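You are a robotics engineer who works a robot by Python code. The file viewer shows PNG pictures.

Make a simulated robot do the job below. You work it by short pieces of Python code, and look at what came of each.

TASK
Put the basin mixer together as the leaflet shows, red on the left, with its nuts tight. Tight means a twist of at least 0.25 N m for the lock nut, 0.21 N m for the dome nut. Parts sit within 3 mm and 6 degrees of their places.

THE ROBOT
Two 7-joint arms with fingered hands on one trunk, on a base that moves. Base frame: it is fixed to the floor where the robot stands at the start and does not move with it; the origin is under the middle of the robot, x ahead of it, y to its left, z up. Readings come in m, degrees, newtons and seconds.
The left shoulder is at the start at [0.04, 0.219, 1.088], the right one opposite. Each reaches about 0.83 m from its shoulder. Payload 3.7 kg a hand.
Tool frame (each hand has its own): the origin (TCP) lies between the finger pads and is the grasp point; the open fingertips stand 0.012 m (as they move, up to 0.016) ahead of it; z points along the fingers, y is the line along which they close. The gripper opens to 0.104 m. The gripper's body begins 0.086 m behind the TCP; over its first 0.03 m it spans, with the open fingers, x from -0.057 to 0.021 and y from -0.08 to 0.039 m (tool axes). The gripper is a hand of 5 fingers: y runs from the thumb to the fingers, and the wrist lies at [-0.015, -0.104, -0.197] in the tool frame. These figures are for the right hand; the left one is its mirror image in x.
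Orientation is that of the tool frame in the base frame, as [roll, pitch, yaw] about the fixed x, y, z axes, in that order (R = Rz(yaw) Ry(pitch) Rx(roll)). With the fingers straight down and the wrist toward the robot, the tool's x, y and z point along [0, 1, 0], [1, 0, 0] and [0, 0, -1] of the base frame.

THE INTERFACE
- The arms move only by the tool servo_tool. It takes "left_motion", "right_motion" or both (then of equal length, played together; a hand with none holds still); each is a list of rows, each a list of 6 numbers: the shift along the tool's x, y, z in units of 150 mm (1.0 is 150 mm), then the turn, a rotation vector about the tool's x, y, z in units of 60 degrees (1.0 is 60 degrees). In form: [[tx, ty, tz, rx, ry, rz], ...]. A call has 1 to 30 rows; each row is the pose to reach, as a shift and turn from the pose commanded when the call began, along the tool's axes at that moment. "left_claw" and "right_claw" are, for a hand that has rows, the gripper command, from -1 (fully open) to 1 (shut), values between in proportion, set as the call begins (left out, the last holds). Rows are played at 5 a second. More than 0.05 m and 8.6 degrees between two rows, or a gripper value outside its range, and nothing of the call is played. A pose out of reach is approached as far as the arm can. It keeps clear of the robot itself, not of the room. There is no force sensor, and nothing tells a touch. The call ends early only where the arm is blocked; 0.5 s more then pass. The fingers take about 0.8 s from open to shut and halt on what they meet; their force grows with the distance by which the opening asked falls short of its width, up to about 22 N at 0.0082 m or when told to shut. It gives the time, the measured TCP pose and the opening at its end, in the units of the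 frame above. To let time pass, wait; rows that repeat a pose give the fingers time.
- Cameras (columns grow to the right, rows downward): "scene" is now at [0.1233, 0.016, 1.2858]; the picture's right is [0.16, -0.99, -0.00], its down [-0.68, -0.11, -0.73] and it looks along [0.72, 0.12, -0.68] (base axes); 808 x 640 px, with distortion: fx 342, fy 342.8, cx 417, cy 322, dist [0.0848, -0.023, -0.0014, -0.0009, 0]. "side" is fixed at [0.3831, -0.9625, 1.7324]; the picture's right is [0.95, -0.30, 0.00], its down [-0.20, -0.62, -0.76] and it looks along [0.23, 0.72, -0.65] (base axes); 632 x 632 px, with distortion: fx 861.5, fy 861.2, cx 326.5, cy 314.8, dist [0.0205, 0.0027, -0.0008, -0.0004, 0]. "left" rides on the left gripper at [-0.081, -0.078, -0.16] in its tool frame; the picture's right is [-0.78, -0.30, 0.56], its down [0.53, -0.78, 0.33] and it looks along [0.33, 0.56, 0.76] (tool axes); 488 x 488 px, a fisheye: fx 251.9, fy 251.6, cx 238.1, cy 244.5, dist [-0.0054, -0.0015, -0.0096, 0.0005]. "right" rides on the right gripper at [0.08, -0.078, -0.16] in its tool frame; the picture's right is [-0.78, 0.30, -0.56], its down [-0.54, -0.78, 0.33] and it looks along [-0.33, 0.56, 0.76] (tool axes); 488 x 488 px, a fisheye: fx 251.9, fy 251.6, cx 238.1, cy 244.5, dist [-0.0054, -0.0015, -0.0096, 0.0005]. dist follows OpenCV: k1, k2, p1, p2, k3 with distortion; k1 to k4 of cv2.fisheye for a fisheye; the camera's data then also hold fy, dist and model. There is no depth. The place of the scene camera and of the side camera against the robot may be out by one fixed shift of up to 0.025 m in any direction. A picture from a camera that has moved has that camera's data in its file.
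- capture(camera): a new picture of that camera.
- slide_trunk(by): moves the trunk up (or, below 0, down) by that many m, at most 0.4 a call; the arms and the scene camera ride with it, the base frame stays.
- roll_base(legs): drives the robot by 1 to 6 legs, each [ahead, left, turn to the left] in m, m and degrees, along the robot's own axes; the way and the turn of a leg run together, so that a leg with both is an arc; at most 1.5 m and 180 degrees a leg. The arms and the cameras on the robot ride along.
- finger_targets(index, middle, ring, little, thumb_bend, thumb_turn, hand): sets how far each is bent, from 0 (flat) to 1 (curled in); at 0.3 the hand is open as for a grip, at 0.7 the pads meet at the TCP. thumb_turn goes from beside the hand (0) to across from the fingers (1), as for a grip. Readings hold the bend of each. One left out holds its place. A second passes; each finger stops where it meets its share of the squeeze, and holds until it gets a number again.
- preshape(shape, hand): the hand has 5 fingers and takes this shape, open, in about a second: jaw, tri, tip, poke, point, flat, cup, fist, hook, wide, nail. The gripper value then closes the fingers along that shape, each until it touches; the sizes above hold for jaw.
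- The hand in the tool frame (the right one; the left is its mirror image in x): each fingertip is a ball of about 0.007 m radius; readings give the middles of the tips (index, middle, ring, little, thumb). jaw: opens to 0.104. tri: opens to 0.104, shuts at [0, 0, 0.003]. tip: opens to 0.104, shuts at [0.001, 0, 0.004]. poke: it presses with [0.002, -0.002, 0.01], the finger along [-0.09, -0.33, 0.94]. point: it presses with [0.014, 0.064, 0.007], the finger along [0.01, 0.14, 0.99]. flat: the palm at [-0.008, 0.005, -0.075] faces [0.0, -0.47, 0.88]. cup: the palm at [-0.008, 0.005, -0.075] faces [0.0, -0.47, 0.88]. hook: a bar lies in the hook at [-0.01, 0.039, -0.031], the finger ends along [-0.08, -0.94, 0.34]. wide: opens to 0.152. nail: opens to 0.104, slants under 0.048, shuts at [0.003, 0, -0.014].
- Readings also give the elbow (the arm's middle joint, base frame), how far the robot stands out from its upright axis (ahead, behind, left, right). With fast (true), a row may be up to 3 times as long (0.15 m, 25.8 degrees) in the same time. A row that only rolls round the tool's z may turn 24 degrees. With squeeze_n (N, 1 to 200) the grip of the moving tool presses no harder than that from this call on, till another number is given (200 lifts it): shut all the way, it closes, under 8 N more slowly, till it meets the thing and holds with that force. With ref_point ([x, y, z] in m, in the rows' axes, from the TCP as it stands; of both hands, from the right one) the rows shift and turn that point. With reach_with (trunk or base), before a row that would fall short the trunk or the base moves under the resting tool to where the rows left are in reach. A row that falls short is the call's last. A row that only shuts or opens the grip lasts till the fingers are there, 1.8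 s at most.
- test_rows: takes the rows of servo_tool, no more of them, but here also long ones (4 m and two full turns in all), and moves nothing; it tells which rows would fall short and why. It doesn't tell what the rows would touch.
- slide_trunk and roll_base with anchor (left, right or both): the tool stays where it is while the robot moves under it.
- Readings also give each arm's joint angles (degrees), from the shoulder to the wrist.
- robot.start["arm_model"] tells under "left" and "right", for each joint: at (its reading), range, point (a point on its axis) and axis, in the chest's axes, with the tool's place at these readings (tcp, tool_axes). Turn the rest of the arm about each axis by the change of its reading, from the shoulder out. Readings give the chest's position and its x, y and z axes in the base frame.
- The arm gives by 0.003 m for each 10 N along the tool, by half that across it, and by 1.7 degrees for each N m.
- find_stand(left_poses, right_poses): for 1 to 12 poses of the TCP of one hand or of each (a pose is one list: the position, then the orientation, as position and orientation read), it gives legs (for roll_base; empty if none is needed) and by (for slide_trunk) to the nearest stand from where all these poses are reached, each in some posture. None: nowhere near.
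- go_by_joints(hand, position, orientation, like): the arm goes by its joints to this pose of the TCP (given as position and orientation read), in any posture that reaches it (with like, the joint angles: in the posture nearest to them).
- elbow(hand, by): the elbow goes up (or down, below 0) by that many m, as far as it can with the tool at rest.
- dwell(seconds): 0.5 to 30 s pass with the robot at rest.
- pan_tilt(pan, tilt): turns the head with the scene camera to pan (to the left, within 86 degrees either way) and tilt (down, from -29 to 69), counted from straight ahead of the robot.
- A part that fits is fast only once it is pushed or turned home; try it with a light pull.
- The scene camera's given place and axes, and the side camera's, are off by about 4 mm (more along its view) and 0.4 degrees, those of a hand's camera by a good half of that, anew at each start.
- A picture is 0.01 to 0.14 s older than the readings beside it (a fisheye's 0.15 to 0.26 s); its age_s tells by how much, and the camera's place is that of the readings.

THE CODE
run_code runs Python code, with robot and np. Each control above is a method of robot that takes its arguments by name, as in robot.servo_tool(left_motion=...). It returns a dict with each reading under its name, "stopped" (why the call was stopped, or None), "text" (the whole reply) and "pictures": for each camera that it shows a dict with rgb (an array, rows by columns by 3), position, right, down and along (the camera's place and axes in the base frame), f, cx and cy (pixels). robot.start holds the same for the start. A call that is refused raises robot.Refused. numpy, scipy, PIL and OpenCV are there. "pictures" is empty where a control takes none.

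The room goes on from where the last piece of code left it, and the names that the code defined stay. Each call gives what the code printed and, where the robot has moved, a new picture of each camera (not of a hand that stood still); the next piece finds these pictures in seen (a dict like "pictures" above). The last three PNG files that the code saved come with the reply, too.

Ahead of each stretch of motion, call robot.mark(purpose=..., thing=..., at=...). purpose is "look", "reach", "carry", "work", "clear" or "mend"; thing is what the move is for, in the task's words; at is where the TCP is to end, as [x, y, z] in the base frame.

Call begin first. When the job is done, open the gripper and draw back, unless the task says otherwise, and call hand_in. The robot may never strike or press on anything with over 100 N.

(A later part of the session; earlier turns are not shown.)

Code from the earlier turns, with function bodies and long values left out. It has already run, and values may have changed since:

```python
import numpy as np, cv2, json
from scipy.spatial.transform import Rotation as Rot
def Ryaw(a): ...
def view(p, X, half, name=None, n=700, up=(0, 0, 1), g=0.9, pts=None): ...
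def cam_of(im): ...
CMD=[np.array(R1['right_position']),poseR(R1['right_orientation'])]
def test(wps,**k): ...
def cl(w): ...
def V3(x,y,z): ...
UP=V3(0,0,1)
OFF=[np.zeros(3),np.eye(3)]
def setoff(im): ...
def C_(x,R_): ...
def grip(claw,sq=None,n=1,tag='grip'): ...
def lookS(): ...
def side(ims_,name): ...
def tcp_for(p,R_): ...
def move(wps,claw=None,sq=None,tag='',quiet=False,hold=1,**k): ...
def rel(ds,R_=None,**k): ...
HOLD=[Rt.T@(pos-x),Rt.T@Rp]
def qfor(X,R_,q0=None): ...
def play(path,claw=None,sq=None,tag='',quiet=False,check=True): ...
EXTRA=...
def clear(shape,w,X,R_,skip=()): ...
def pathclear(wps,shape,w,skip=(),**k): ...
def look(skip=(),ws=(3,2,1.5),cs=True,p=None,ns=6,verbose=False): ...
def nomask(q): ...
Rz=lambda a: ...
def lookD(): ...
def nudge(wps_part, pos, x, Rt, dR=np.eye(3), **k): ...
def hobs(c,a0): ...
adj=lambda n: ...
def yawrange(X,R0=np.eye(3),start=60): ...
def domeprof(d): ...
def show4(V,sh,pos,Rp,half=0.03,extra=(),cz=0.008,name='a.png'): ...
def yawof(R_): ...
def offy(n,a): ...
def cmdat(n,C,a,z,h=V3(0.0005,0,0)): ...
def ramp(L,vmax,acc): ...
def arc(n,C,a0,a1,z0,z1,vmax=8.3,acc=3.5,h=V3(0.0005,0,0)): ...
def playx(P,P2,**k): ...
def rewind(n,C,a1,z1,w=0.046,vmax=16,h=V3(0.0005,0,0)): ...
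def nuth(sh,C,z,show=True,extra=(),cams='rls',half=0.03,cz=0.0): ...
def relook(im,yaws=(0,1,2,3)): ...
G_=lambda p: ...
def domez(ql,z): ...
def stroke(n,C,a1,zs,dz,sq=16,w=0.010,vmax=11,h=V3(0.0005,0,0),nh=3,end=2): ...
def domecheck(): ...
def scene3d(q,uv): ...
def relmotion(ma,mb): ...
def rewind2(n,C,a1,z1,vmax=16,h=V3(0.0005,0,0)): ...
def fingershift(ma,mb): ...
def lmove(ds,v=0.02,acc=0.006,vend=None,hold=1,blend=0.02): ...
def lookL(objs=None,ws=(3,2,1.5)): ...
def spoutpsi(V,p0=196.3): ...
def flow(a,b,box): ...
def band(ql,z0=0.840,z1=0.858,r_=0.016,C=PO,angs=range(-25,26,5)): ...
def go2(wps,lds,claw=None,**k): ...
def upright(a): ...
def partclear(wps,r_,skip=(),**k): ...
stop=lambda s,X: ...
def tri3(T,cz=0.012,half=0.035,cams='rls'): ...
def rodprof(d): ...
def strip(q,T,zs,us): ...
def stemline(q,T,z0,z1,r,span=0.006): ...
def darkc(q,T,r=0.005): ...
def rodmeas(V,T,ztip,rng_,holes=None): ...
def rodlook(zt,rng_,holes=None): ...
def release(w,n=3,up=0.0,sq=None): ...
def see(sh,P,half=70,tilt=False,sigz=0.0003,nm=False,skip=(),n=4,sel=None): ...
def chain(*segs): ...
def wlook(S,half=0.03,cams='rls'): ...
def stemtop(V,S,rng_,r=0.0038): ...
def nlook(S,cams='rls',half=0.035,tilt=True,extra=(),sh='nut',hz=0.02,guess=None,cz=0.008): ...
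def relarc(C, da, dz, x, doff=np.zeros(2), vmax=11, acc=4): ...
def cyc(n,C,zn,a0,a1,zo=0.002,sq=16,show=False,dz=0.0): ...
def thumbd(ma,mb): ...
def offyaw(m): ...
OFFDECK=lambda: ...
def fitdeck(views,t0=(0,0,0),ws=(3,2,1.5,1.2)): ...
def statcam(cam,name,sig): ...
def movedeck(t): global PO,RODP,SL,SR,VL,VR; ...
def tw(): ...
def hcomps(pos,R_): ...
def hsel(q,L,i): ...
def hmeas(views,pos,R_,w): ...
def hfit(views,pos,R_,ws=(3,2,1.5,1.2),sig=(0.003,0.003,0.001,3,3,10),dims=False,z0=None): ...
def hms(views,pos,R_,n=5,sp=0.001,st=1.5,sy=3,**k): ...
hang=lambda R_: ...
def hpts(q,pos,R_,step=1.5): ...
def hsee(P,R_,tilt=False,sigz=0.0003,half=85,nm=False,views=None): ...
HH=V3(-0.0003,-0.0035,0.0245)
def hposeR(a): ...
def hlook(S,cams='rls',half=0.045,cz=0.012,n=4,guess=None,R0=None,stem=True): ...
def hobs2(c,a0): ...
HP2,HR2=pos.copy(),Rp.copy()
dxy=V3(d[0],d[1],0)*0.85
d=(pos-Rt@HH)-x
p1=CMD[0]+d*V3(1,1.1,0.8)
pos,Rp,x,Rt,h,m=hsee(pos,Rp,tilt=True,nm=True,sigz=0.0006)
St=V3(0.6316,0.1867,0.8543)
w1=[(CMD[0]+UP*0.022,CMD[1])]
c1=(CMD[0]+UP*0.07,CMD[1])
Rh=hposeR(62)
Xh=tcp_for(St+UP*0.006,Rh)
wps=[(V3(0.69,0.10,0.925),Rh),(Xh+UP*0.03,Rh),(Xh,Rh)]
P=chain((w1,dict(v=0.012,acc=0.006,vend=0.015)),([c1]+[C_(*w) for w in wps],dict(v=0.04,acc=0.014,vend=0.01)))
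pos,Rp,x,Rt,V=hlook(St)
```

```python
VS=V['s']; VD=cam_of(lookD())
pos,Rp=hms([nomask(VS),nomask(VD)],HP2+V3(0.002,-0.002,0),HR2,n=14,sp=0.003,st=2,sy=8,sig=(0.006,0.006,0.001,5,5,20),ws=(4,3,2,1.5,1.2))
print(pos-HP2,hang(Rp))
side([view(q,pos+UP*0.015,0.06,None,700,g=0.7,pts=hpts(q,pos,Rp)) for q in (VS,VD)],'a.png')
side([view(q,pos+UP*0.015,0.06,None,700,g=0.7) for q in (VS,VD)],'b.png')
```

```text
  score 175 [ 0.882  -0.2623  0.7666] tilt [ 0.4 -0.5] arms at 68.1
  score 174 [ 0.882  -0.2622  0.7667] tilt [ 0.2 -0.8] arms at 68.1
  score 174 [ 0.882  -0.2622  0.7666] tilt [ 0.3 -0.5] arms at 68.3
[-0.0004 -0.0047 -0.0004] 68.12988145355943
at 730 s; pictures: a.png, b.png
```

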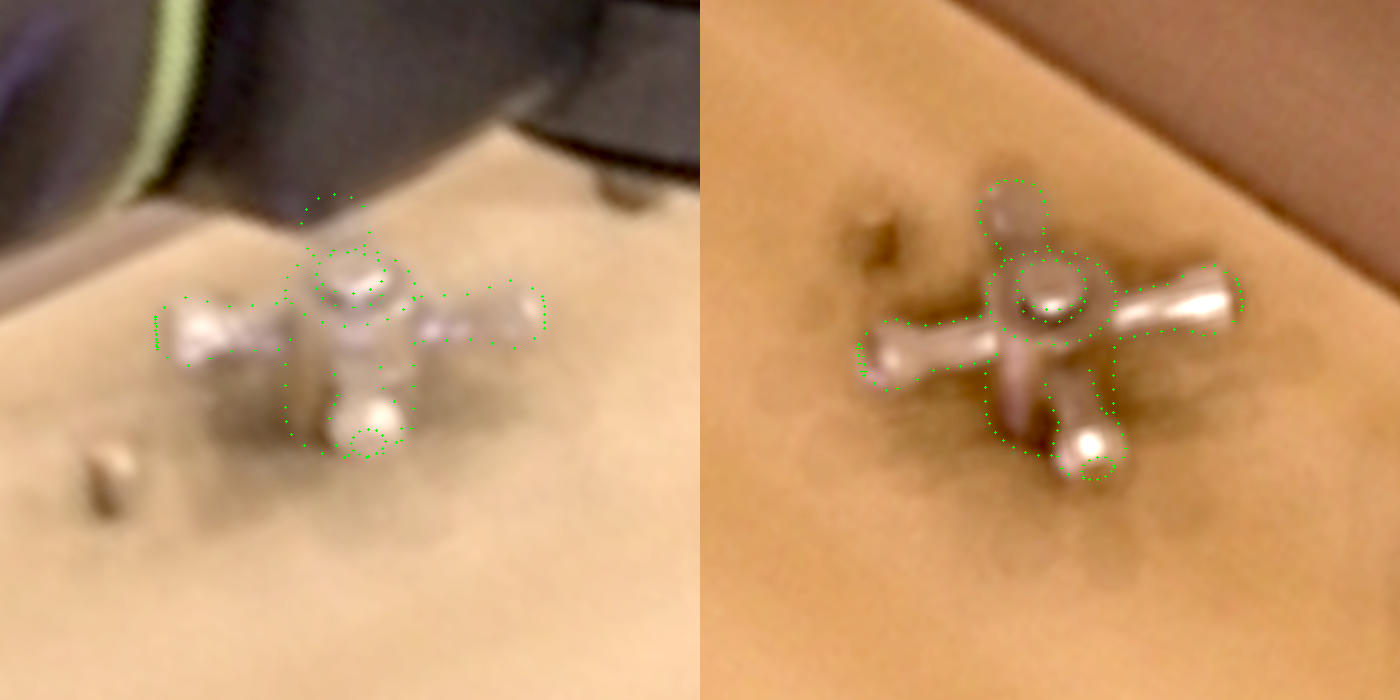

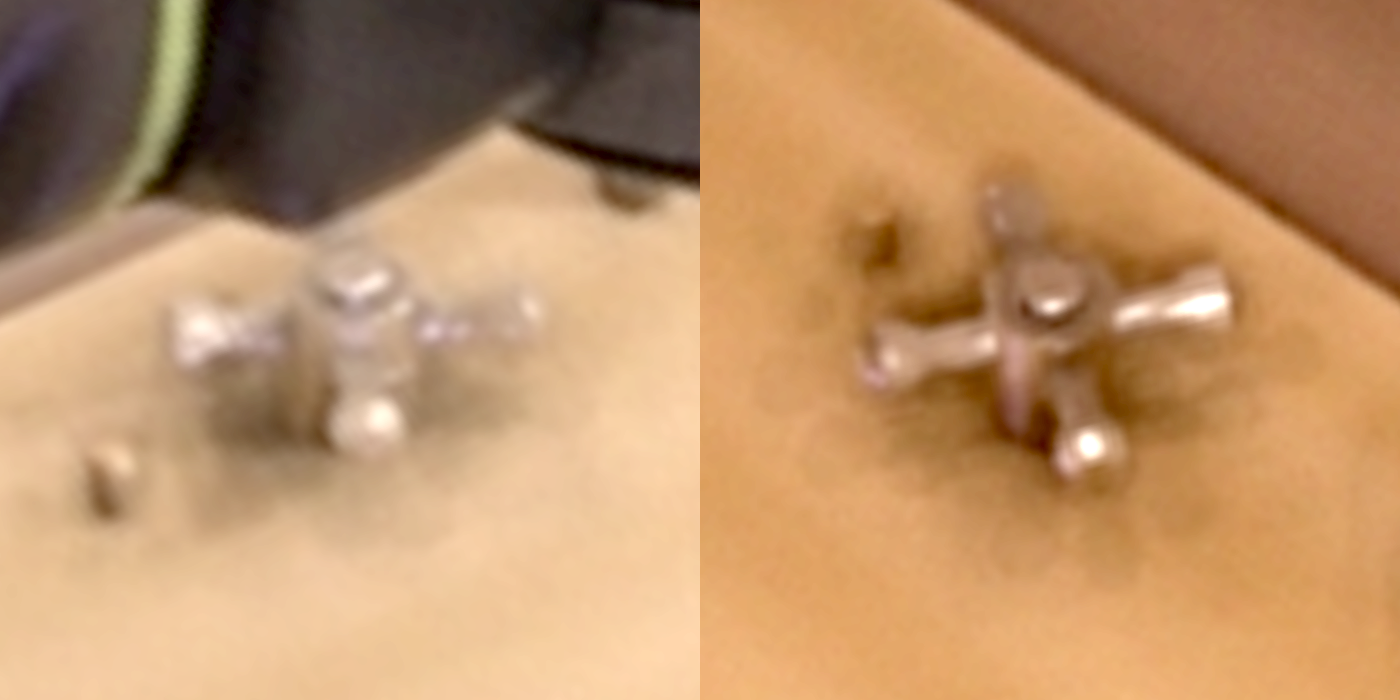

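```python
HP2=V3(pos[0],pos[1],0.767); HR2=Rz(hang(Rp)); EXTRA['h2']=hobs2(HP2,hang(HR2))
HH2=V3(-0.0005,-0.003,0.0215)
Rg=Ryaw(hang(HR2)-45); X0=HP2-Rg@HH2
print(X0,clear('tri',0.046,X0,Rg,skip=('mat',)))
c1=(CMD[0]+V3(0.02,-0.03,0.025),CMD[1])
OFF[0]=V3(0.0015,-0.0008,0.0016); OFF[1]=Rot.from_rotvec(np.radians([0.33,-0.2,0.52])).as_matrix()
wps=[(V3(0.83,-0.15,0.885),Ryaw(30)),(X0+UP*0.055,Rg),(X0+UP*0.025,Rg)]
pathclear([(c1[0]+OFF[0],c1[1])]+wps,'tri',0.046)
robot.mark(purpose='mend',thing='right cross handle',at=[float(v) for v in X0])
r=move([c1]+[C_(*w) for w in wps],claw=cl(0.046),hold=2)
pos,Rp,x,Rt,h,m=hsee(HP2,HR2)
```

```text
[ 0.8845 -0.2607  0.7885] (4.2, 'h2')
path clearance (11.3, 'h2') at [ 0.883  -0.2599  0.8119] 69 70
t 734.9 pos [0.8836, -0.2579, 0.8129] read-cmd mm [0.6 2.  1. ] deg [ 0.28 -0.33  0.29] w 0.0451 q [56.3, 83.6, -71.3, 83.7, 84.0, -38.0, 6.3] elb [0.5317, -0.4209, 1.0887]
  tips [[9.6, 29.8, 3.8], [-9.0, 30.4, 4.6], [-25.2, -7.1, -56.5], [-36.3, -8.0, -61.7], [0.9, -31.1, 3.5]] bend [0.52, 0.52, 0.95, 0.96, 0.54, 1.0]
vision tcp [ 0.8853 -0.2592  0.8119] off mm [2.2 0.6 0. ] deg [ 0.17 -0.32  0.47]
  score 145 [ 0.8818 -0.2626  0.767 ] tilt [-0. -0.] arms at 68.0
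  score 145 [ 0.8818 -0.2626  0.767 ] tilt [-0. -0.] arms at 68.0
  score 145 [ 0.8817 -0.2626  0.767 ] tilt [ 0. -0.] arms at 68.0
in tool [-1.6 -4.6 44.9] diag-yaw -0.0
at 735 s; pictures: scene, right, side, a.png
```

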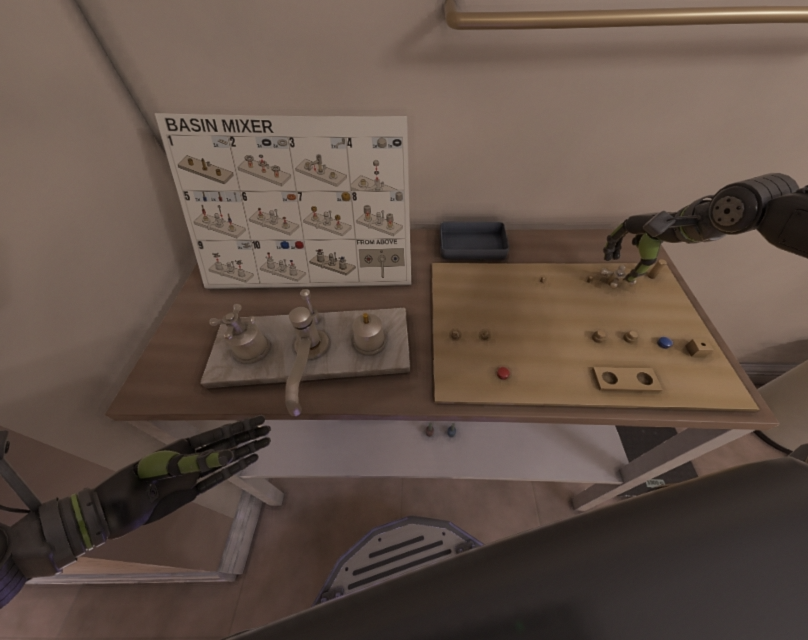

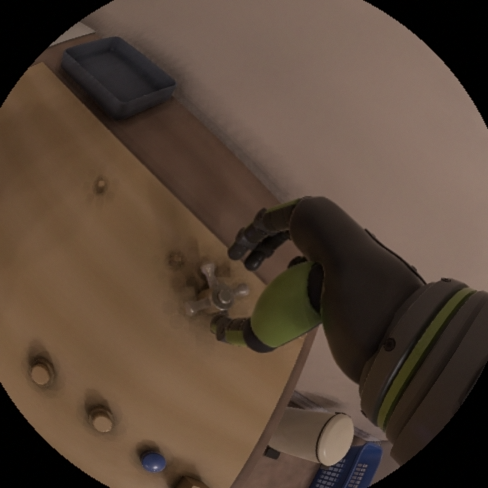

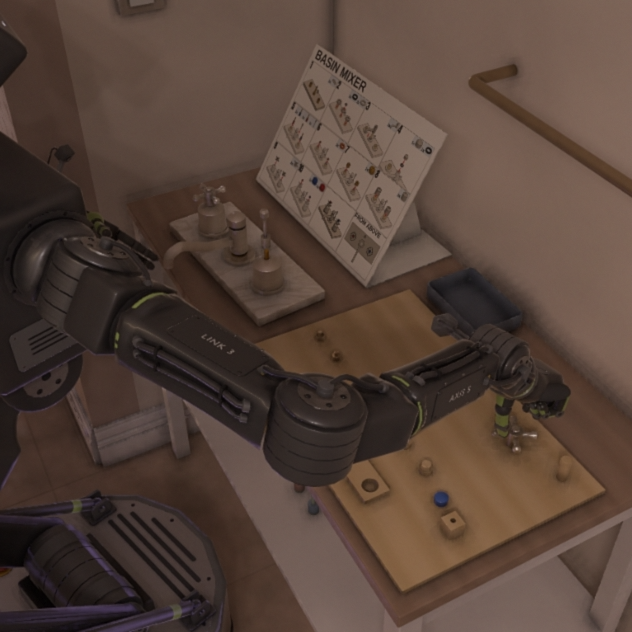

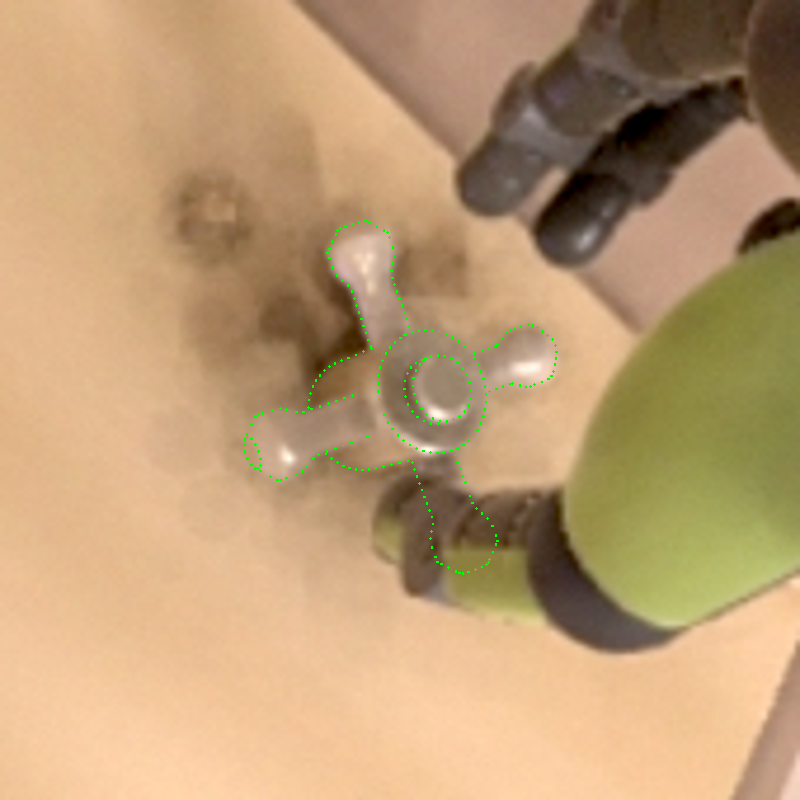

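```python
HP2,HR2=pos.copy(),Rp.copy()
d=(pos-Rt@HH2)-x; print(d)
dxy=V3(d[0],d[1],0)*0.8
r=rel([dxy+UP*d[2]*0.35,dxy+UP*(d[2]-0.001)],v=0.02,acc=0.008,blend=0.005,hold=2)
pos,Rp,x,Rt,h,m=hsee(HP2,HR2)
if abs(h[0]-HH2[0])<0.0018 and abs(h[1]-HH2[1])<0.002 and 0.0195<h[2]<0.0228:
    r=grip(cl(0.016),sq=7,n=7)
    pos,Rp,x,Rt,h,m=hsee(pos,Rp,tilt=True,nm=True,sigz=0.001)
```

```text
[-0.001  -0.0017 -0.0234]
t 736.2 pos [0.8839, -0.2596, 0.7891] read-cmd mm [1.7 1.6 1.6] deg [ 0.37 -0.29  0.29] w 0.0451 q [53.9, 82.3, -72.4, 81.9, 84.2, -34.4, 5.7] elb [0.5345, -0.42, 1.0824]
  tips [[9.6, 29.8, 3.8], [-9.0, 30.4, 4.6], [-25.2, -7.1, -56.5], [-36.3, -8.0, -61.7], [0.9, -31.1, 3.5]] bend [0.52, 0.52, 0.95, 0.96, 0.54, 1.0]
vision tcp [ 0.8844 -0.2595  0.7885] off mm [2.2 1.7 1. ] deg [ 0.22 -0.29  0.48]
  score 179 [ 0.8817 -0.2627  0.7669] tilt [-0. -0.] arms at 67.9
  score 179 [ 0.8817 -0.2627  0.7669] tilt [-0. -0.] arms at 67.9
  score 179 [ 0.8817 -0.2627  0.7669] tilt [-0. -0.] arms at 67.9
in tool [-1.8 -3.8 21.5] diag-yaw -0.1
t 738.3 pos [0.8839, -0.2596, 0.7889] read-cmd mm [1.7 1.6 1.4] deg [ 0.37 -0.29  0.29] w 0.0229 q [53.9, 82.3, -72.4, 81.9, 84.2, -34.4, 5.7] elb [0.5345, -0.42, 1.0824]
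  tips [[8.9, 16.7, 3.9], [-9.1, 17.8, 4.7], [-25.5, -5.3, -65.6], [-36.5, -6.5, -70.1], [0.7, -18.3, 1.8]] bend [0.62, 0.62, 1.0, 1.0, 0.61, 1.0]
vision tcp [ 0.8849 -0.2598  0.7876] off mm [2.6 1.4 0.2] deg [ 0.22 -0.29  0.45]
  score 153 [ 0.8851 -0.2612  0.7675] tilt [-2.6 -0.2] arms at 70.4
  score 136 [ 0.884  -0.2607  0.7676] tilt [-0.7 -1.4] arms at 70.0
  score 100 [ 0.8821 -0.2615  0.7674] tilt [ 2.2 -1.6] arms at 67.4
in tool [-1.3 -0.3 20.1] diag-yaw 2.3
at 738 s; pictures: scene, right, side, a.png
```

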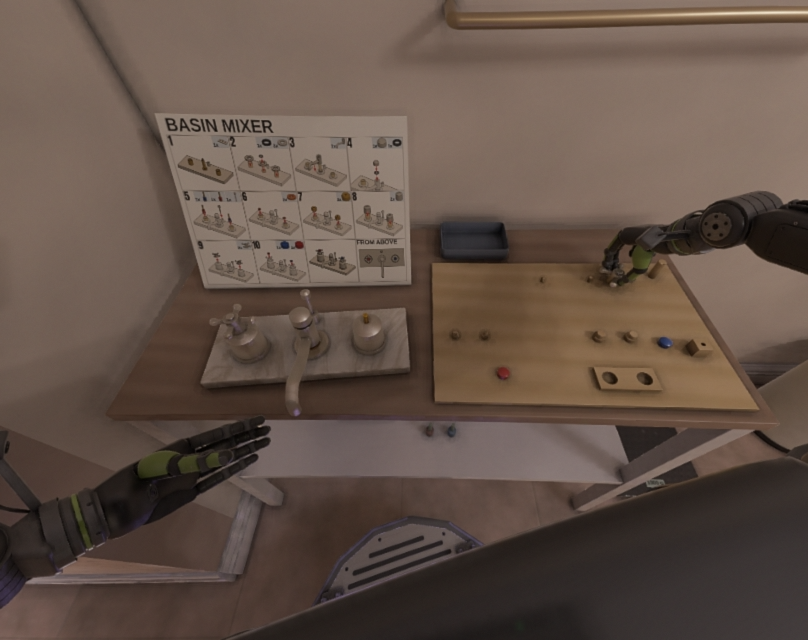

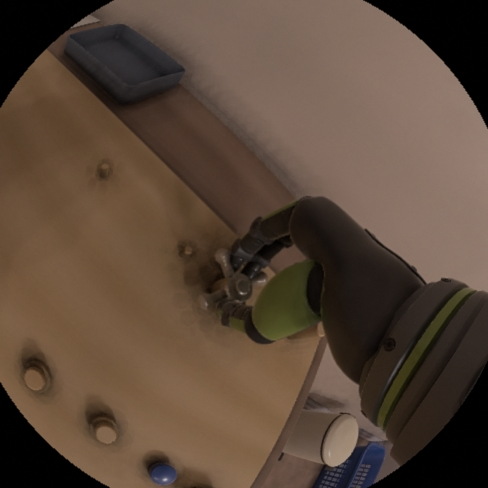

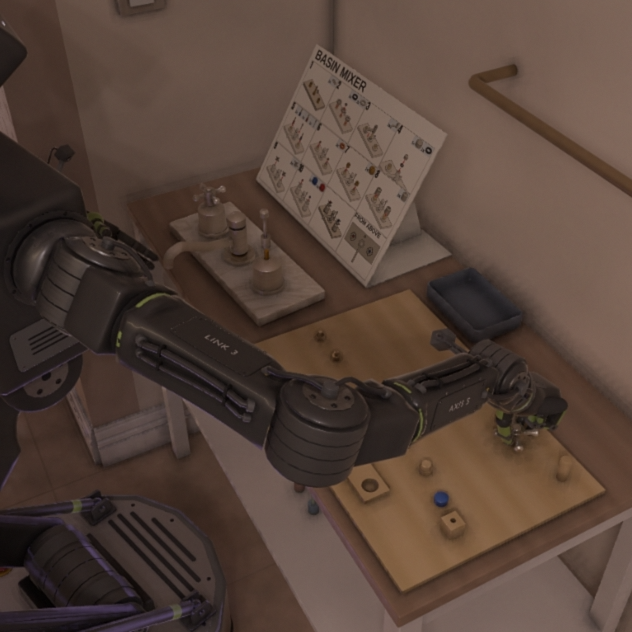

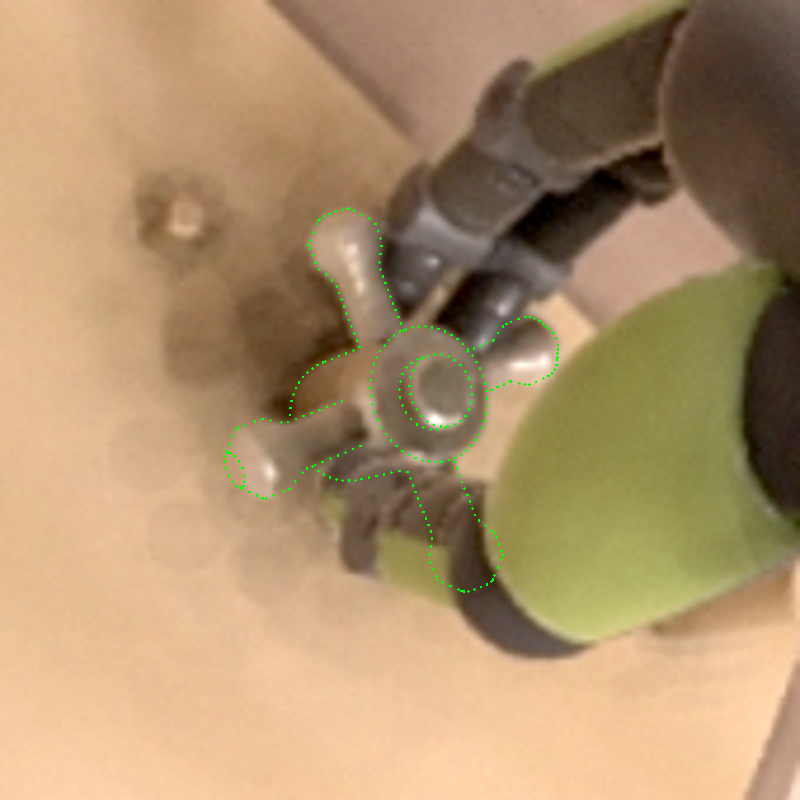

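```python
pos,Rp=hms([nomask(cam_of(m))],pos,Rp,n=5,st=1.5,sy=2,sig=(0.002,0.002,0.001,3,3,5),ws=(2.5,2,1.5,1.2))
HOLD[0]=Rt.T@(pos-x); HOLD[1]=Rt.T@Rp; EXTRA.pop('h2',None)
robot.mark(purpose='carry',thing='right cross handle',at=[0.6314,0.187,0.86])
r=rel([UP*0.03],v=0.012,acc=0.005,hold=1)
m=look(); x,Rt=setoff(m)
pos,Rp,x,Rt,h,m=hsee(x+Rt@HOLD[0],Rt@HOLD[1],tilt=True,nm=True,sigz=0.0015)
```

```text
score 158 [ 0.8854 -0.2613  0.7674] tilt [-3.1  0. ] arms at 70.4
  score 157 [ 0.8853 -0.2612  0.7675] tilt [-2.9 -0. ] arms at 70.4
  score 156 [ 0.8853 -0.2612  0.7675] tilt [-2.9 -0.1] arms at 70.4
t 739.8 pos [0.8826, -0.2597, 0.8201] read-cmd mm [0.4 1.5 2.6] deg [ 0.28 -0.33  0.29] w 0.021 q [56.1, 84.2, -70.2, 84.3, 84.3, -38.8, 6.0] elb [0.5264, -0.4229, 1.0921]
  tips [[8.1, 16.6, 4.2], [-9.4, 15.6, 2.8], [-25.5, -4.8, -65.8], [-36.5, -6.5, -70.1], [0.0, -15.9, 1.9]] bend [0.63, 0.63, 1.0, 1.0, 0.62, 1.0]
vision tcp [ 0.8845 -0.2598  0.8184] off mm [2.3 1.4 0.9] deg [ 0.24 -0.33  0.49]
vision tcp [ 0.8845 -0.2598  0.8184] off mm [2.3 1.4 0.9] deg [ 0.24 -0.33  0.48]
  score 115 [ 0.8873 -0.2604  0.7994] tilt [-5.4  0.1] arms at 70.1
  score 115 [ 0.8874 -0.2601  0.7995] tilt [-5.8 -0.6] arms at 70.2
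  score 114 [ 0.887  -0.2604  0.7996] tilt [-5.7  0.2] arms at 70.3
in tool [-1.6  2.3 19. ] diag-yaw 2.0
at 740 s; pictures: scene, right, side, a.png
```

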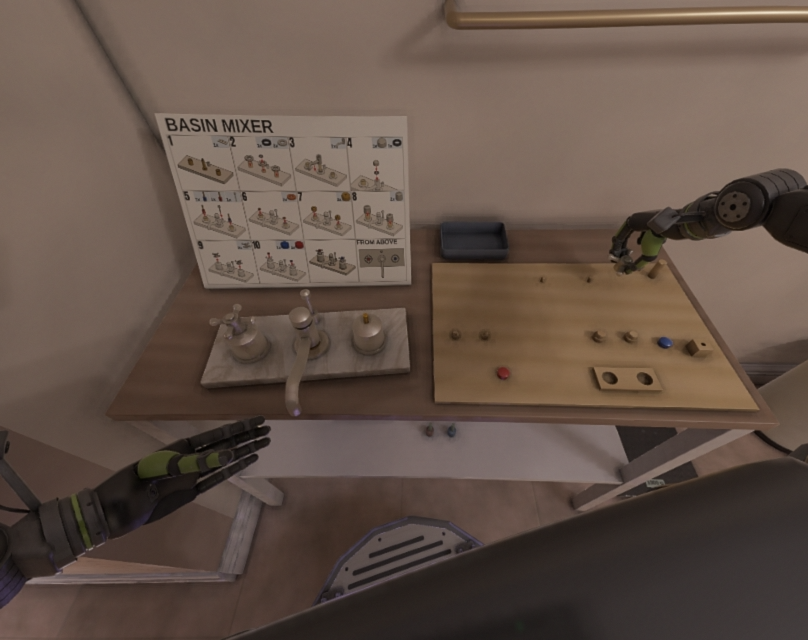

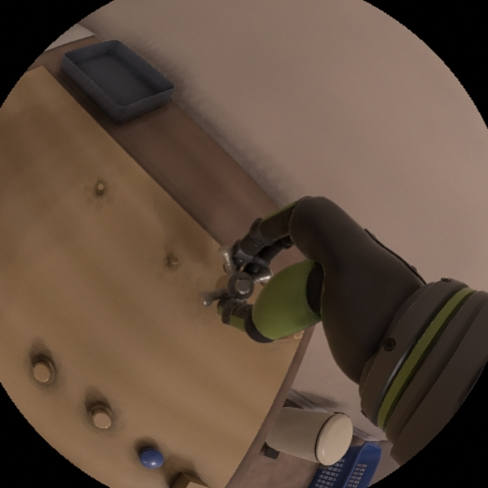

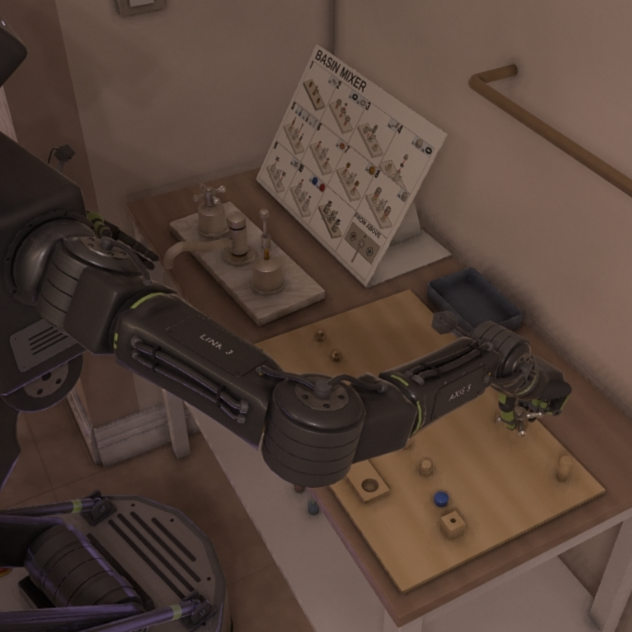

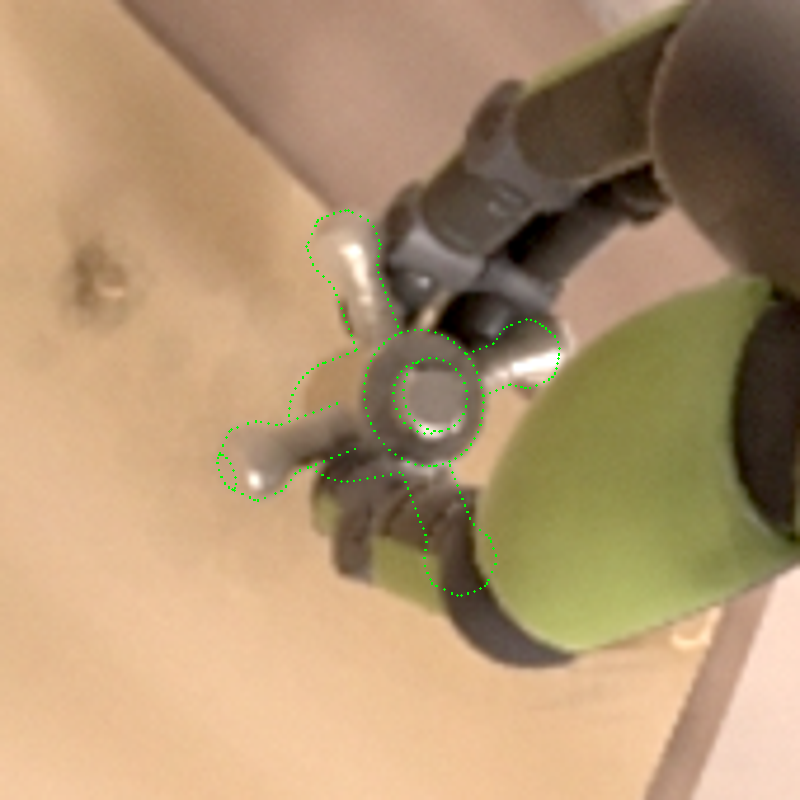

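```python
VS=cam_of(lookS()); VD=cam_of(lookD()); VR_=cam_of(m)
for it in range(2):
    pos,Rp=hms([nomask(VR_),nomask(VS),nomask(VD)],pos,Rp,n=8,sp=0.001,st=3,sy=2,sig=(0.003,0.003,0.002,6,6,6),ws=(2.5,2,1.5,1.2))
print(Rt.T@(pos-x)*1e3, np.degrees((Rt.T@Rp)[:2,2]))
side([view(q,pos+UP*0.015,0.045,None,620,g=0.6,pts=hpts(q,pos,Rp)) for q in (VR_,VS,VD)],'a.png')
```

```text
score 290 [ 0.8901 -0.2603  0.8011] tilt [-13.6   0. ] arms at 71.2
  score 288 [ 0.8899 -0.2602  0.801 ] tilt [-13.2   0.1] arms at 71.2
  score 280 [ 0.8898 -0.2601  0.8009] tilt [-12.7   0. ] arms at 71.4
  score 294 [ 0.8901 -0.2603  0.8012] tilt [-13.8  -0.1] arms at 71.1
  score 294 [ 0.8901 -0.2603  0.8012] tilt [-13.8  -0.1] arms at 71.2
  score 293 [ 0.8901 -0.2603  0.8012] tilt [-13.7  -0.1] arms at 71.1
[-2.6328  4.9573 17.2423] [  5.2093 -12.6611]
at 740 s; pictures: a.png
```

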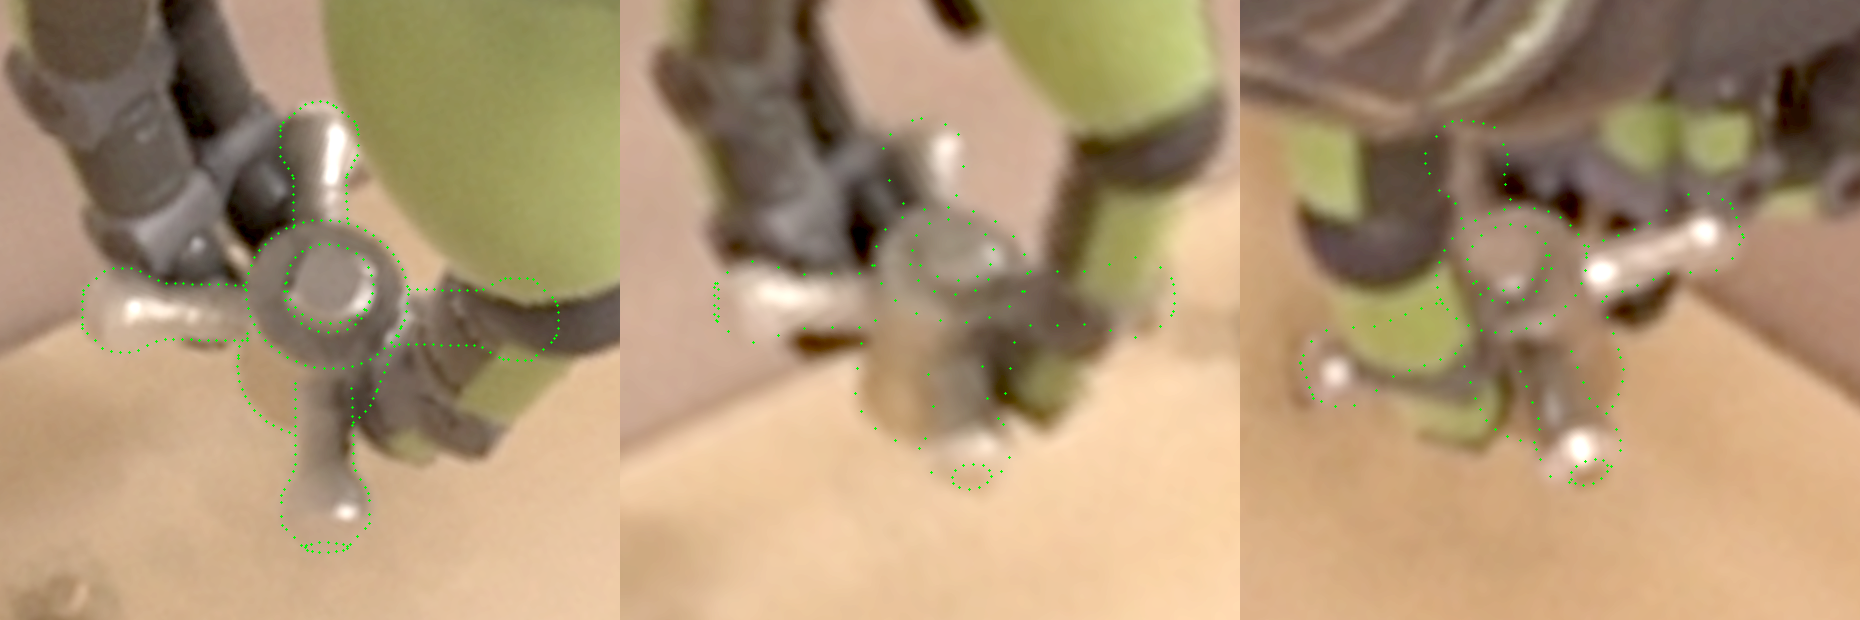

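```python
HOLD[0]=Rt.T@(pos-x); HOLD[1]=Rt.T@Rp
OFFm=[OFF[0].copy(),OFF[1].copy()]
OFF[0]=V3(-0.0036,-0.0007,0.0022); OFF[1]=Rot.from_rotvec(np.radians([0.08,0.06,0.33])).as_matrix()
Rh=hposeR(60); Xh=tcp_for(St+UP*0.008,Rh); print(Xh,yawof(Rh),Rh[:,2],hang(Rh@HOLD[1]))
print(clear('tri',0.021,Xh-UP*0.026,Rh,skip=('cBp',)),clear('tri',0.046,Xh-UP*0.026,Rh,skip=('cBp',)))
c1=(CMD[0]+UP*0.045,CMD[1])
wps=[(V3(0.69,0.10,0.925),Rh),(Xh+UP*0.03,Rh),(Xh,Rh)]
t=test([c1]+[C_(*w) for w in wps]+[C_(Xh-UP*0.028,Rh)])
print(qfor(Xh-UP*0.025,Rh,q0=[75,36,-78,117,52,-70,48]))
print([(j['range']) for j in robot.start['arm_model']['right']['joints']] if 'joints' in robot.start['arm_model']['right'] else robot.start['arm_model']['right'])
```

```text
[0.6302 0.1864 0.8804] 59.47147338912584 [-0.1921 -0.1422 -0.971 ] 16.375593051981795
(1.9, 'shR') (-0.0, 'shR')
18 rows: every row is in reach
right fingertips at the last pose, as now bent (base frame): [[0.631, 0.204, 0.846], [0.645, 0.195, 0.846], [0.662, 0.179, 0.916], [0.672, 0.172, 0.919], [0.622, 0.173, 0.854]]
(array([ 75.3039,  30.9545, -79.9742, 104.0339,  66.2958, -73.7188,  42.6186]), np.float64(3.1235594049937947e-06))
{'at': [71.05, 41.36, -27.71, 103.52, 53.63, -112.3, 32.32], 'range': [[-66.0, 170.0], [-23.0, 147.0], [-147.0, 147.0], [2.0, 144.0], [-164.0, 164.0], [-115.0, 115.0], [-172.0, 172.0]], 'point': [[0.0377, -0.1504, 0.0007], [0.0377, -0.2189, 0.0007], [0.1053, -0.2818, -0.0223], [0.2746, -0.4215, -0.0613], [0.328, -0.3865, 0.0101], [0.4066, -0.2881, 0.1643], [0.4398, -0.2881, 0.1205]], 'axis': [[0.0, -1.0, 0.0002], [-0.3227, -0.0002, -0.9465], [0.7104, -0.6608, -0.2421], [-0.4036, -0.6643, 0.6291], [0.3945, 0.4941, 0.7748], [0.4253, -0.8456, 0.3226], [0.6039, -0.0004, -0.7971]], 'slides': [False, False, False, False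, False, False, False], 'tcp': [0.5115, -0.2731, -0.0327], 'tool_axes': [[0.0009, 1.0, 0.0003], [1.0, -0.0009, 0.0026], [0.0026, 0.0003, -1.0]]}
at 740 s; pictures: scene, side
```

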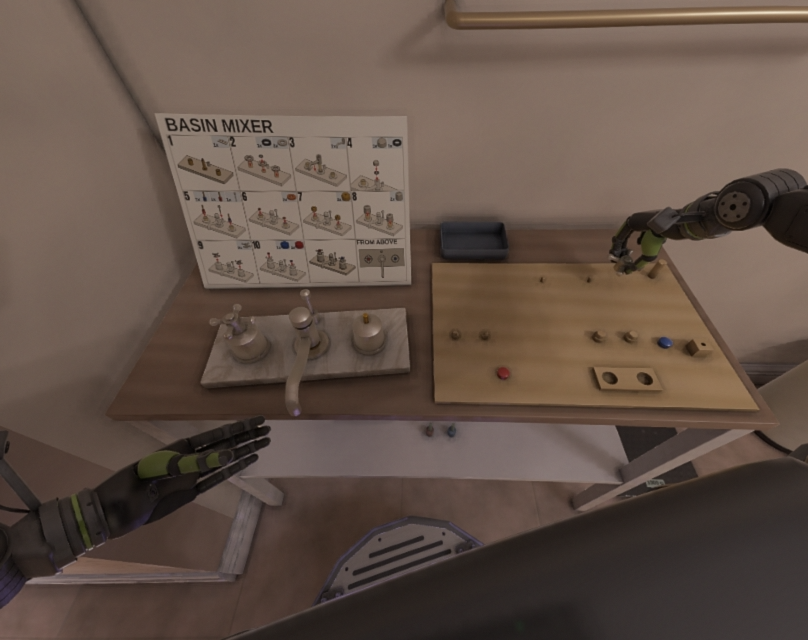

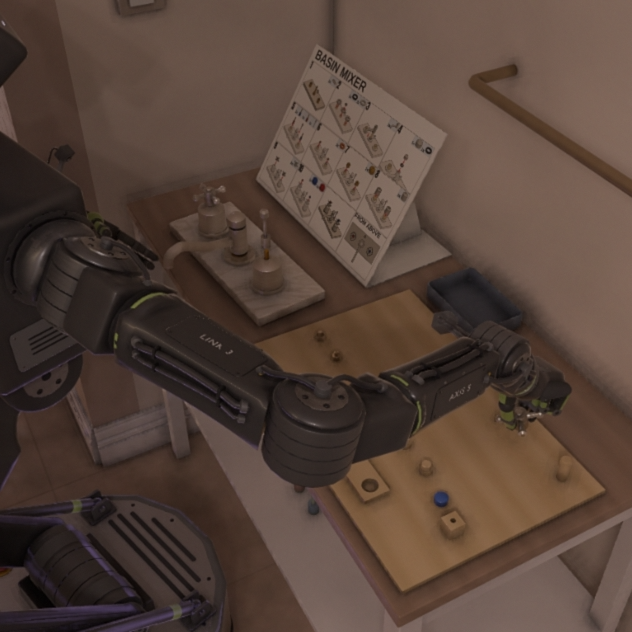

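```python
r=move([c1]+[C_(*w) for w in wps],v=0.035,acc=0.01,hold=2)
pos,Rp,x,Rt,V=hlook(St,n=8)
```

```text
t 744.9 pos [0.6307, 0.187, 0.8793] read-cmd mm [-3.1 -0.1  1.1] deg [ 0.07 -0.19  0.23] w 0.0201 q [73.5, 30.5, -73.1, 105.7, 66.2, -79.9, 41.7] elb [0.6548, -0.1684, 1.0383]
  tips [[8.1, 16.6, 4.2], [-9.2, 15.9, 4.5], [-25.5, -4.8, -65.8], [-36.5, -6.5, -70.1], [0.0, -15.9, 1.9]] bend [0.63, 0.63, 1.0, 1.0, 0.62, 1.0]
vision tcp [0.6304 0.1874 0.8792] off mm [-3.4  0.4  1. ] deg [ 0.14 -0.11  0.43]
  score 296 [0.6317 0.1881 0.8606] tilt [ 1.4 -0.3] arms at 16.5
  score 296 [0.6317 0.1881 0.8605] tilt [ 1.5 -0.5] arms at 16.7
  score 296 [0.6317 0.1882 0.8606] tilt [ 1.5 -0.5] arms at 16.6
base-S [0.08 1.42 6.3 ] by hand [0.24 1.1  6.79] in tool [-2.4  5.3 17.7] arms-deck 0.1
at 745 s; pictures: scene, right, side, a.png
```

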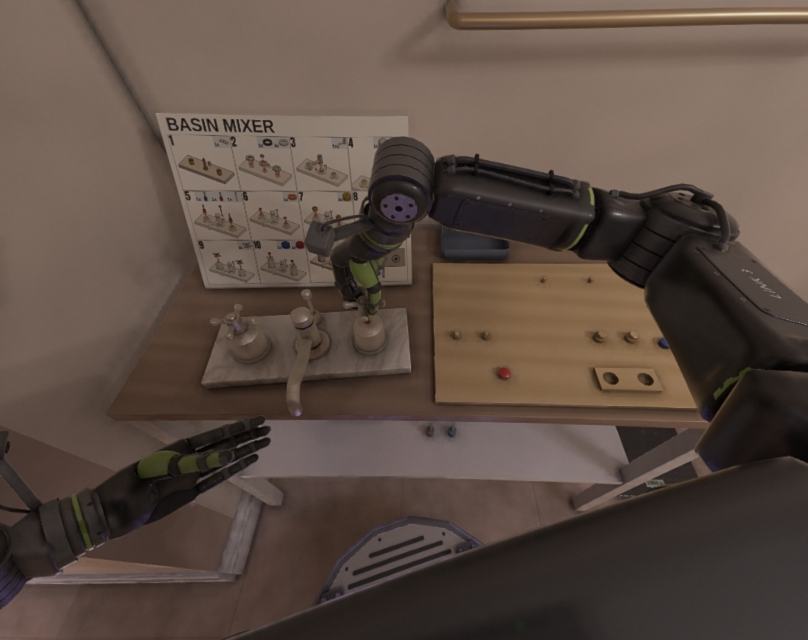

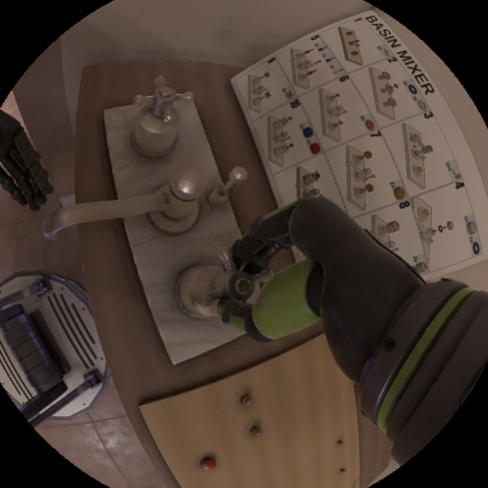

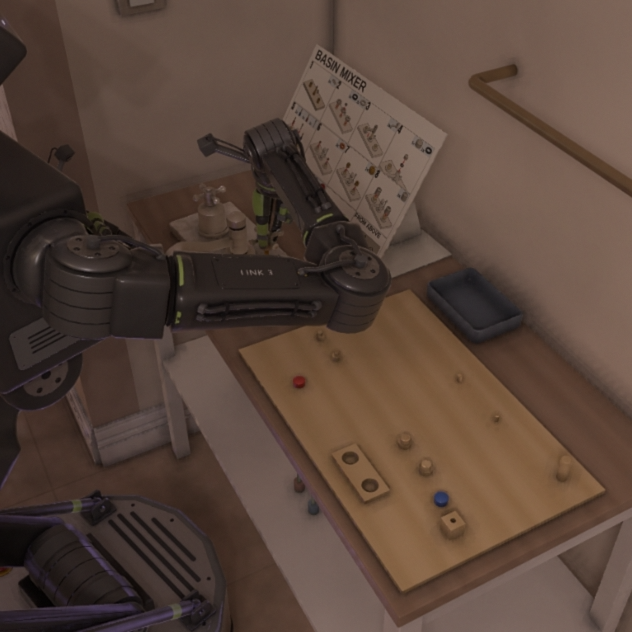

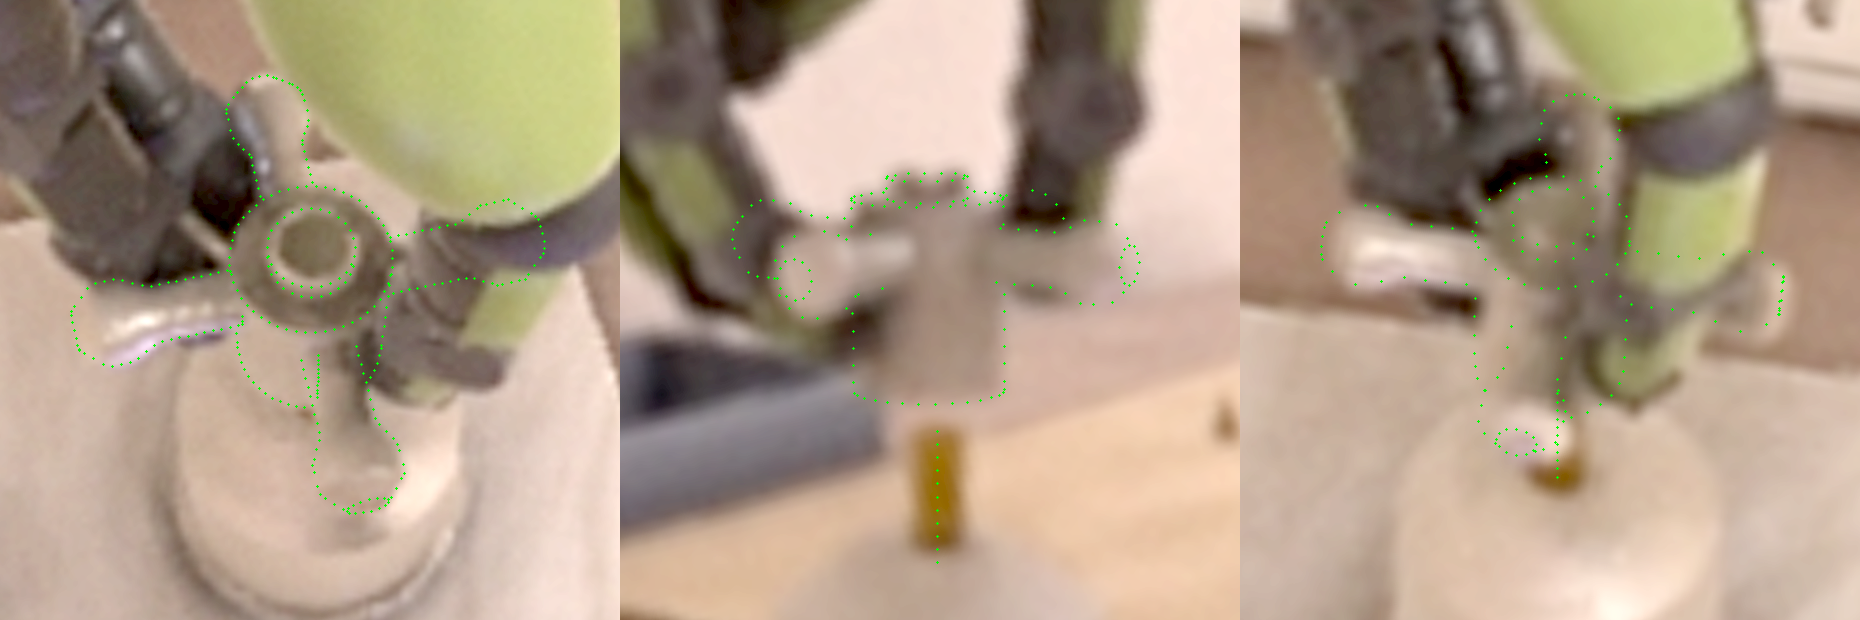

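```python
HOLD[0]=Rt.T@(pos-x); HOLD[1]=Rt.T@Rp
dR=Rot.align_vectors([UP],[Rp[:,2]])[0].as_matrix(); dR=Rot.from_rotvec(Rot.from_matrix(dR).as_rotvec()*0.7).as_matrix()
r=nudge([St+V3(0,0,0.0015)],pos,x,Rt,dR,v=0.01,hold=2)
pos,Rp,x,Rt,V=hlook(St,n=5)
```

```text
t 745.6 pos [0.6293, 0.1851, 0.8762] read-cmd mm [-4.1 -0.6  2.8] deg [-0.02 -0.27  0.41] w 0.0201 q [73.3, 30.5, -73.7, 106.4, 64.7, -80.0, 42.3] elb [0.6534, -0.1685, 1.0347]
  tips [[8.1, 16.6, 4.2], [-9.2, 15.9, 4.5], [-25.5, -4.8, -65.8], [-36.5, -6.5, -70.1], [0.0, -15.9, 1.9]] bend [0.63, 0.63, 1.0, 1.0, 0.62, 1.0]
vision tcp [0.6299 0.1846 0.8743] off mm [-3.5 -1.2  1. ] deg [ 0.03 -0.16  0.41]
  score 336 [0.6315 0.1856 0.8557] tilt [ 0.3 -0.7] arms at 16.6
  score 336 [0.6315 0.1856 0.8557] tilt [ 0.4 -0.8] arms at 16.7
  score 336 [0.6316 0.1856 0.8557] tilt [ 0.3 -0.7] arms at 16.7
base-S [-0.05 -1.12  1.43] by hand [-0.06 -1.58  1.5 ] in tool [-2.1  5.7 17.7] arms-deck 0.3
at 746 s; pictures: scene, right, side, a.png
```

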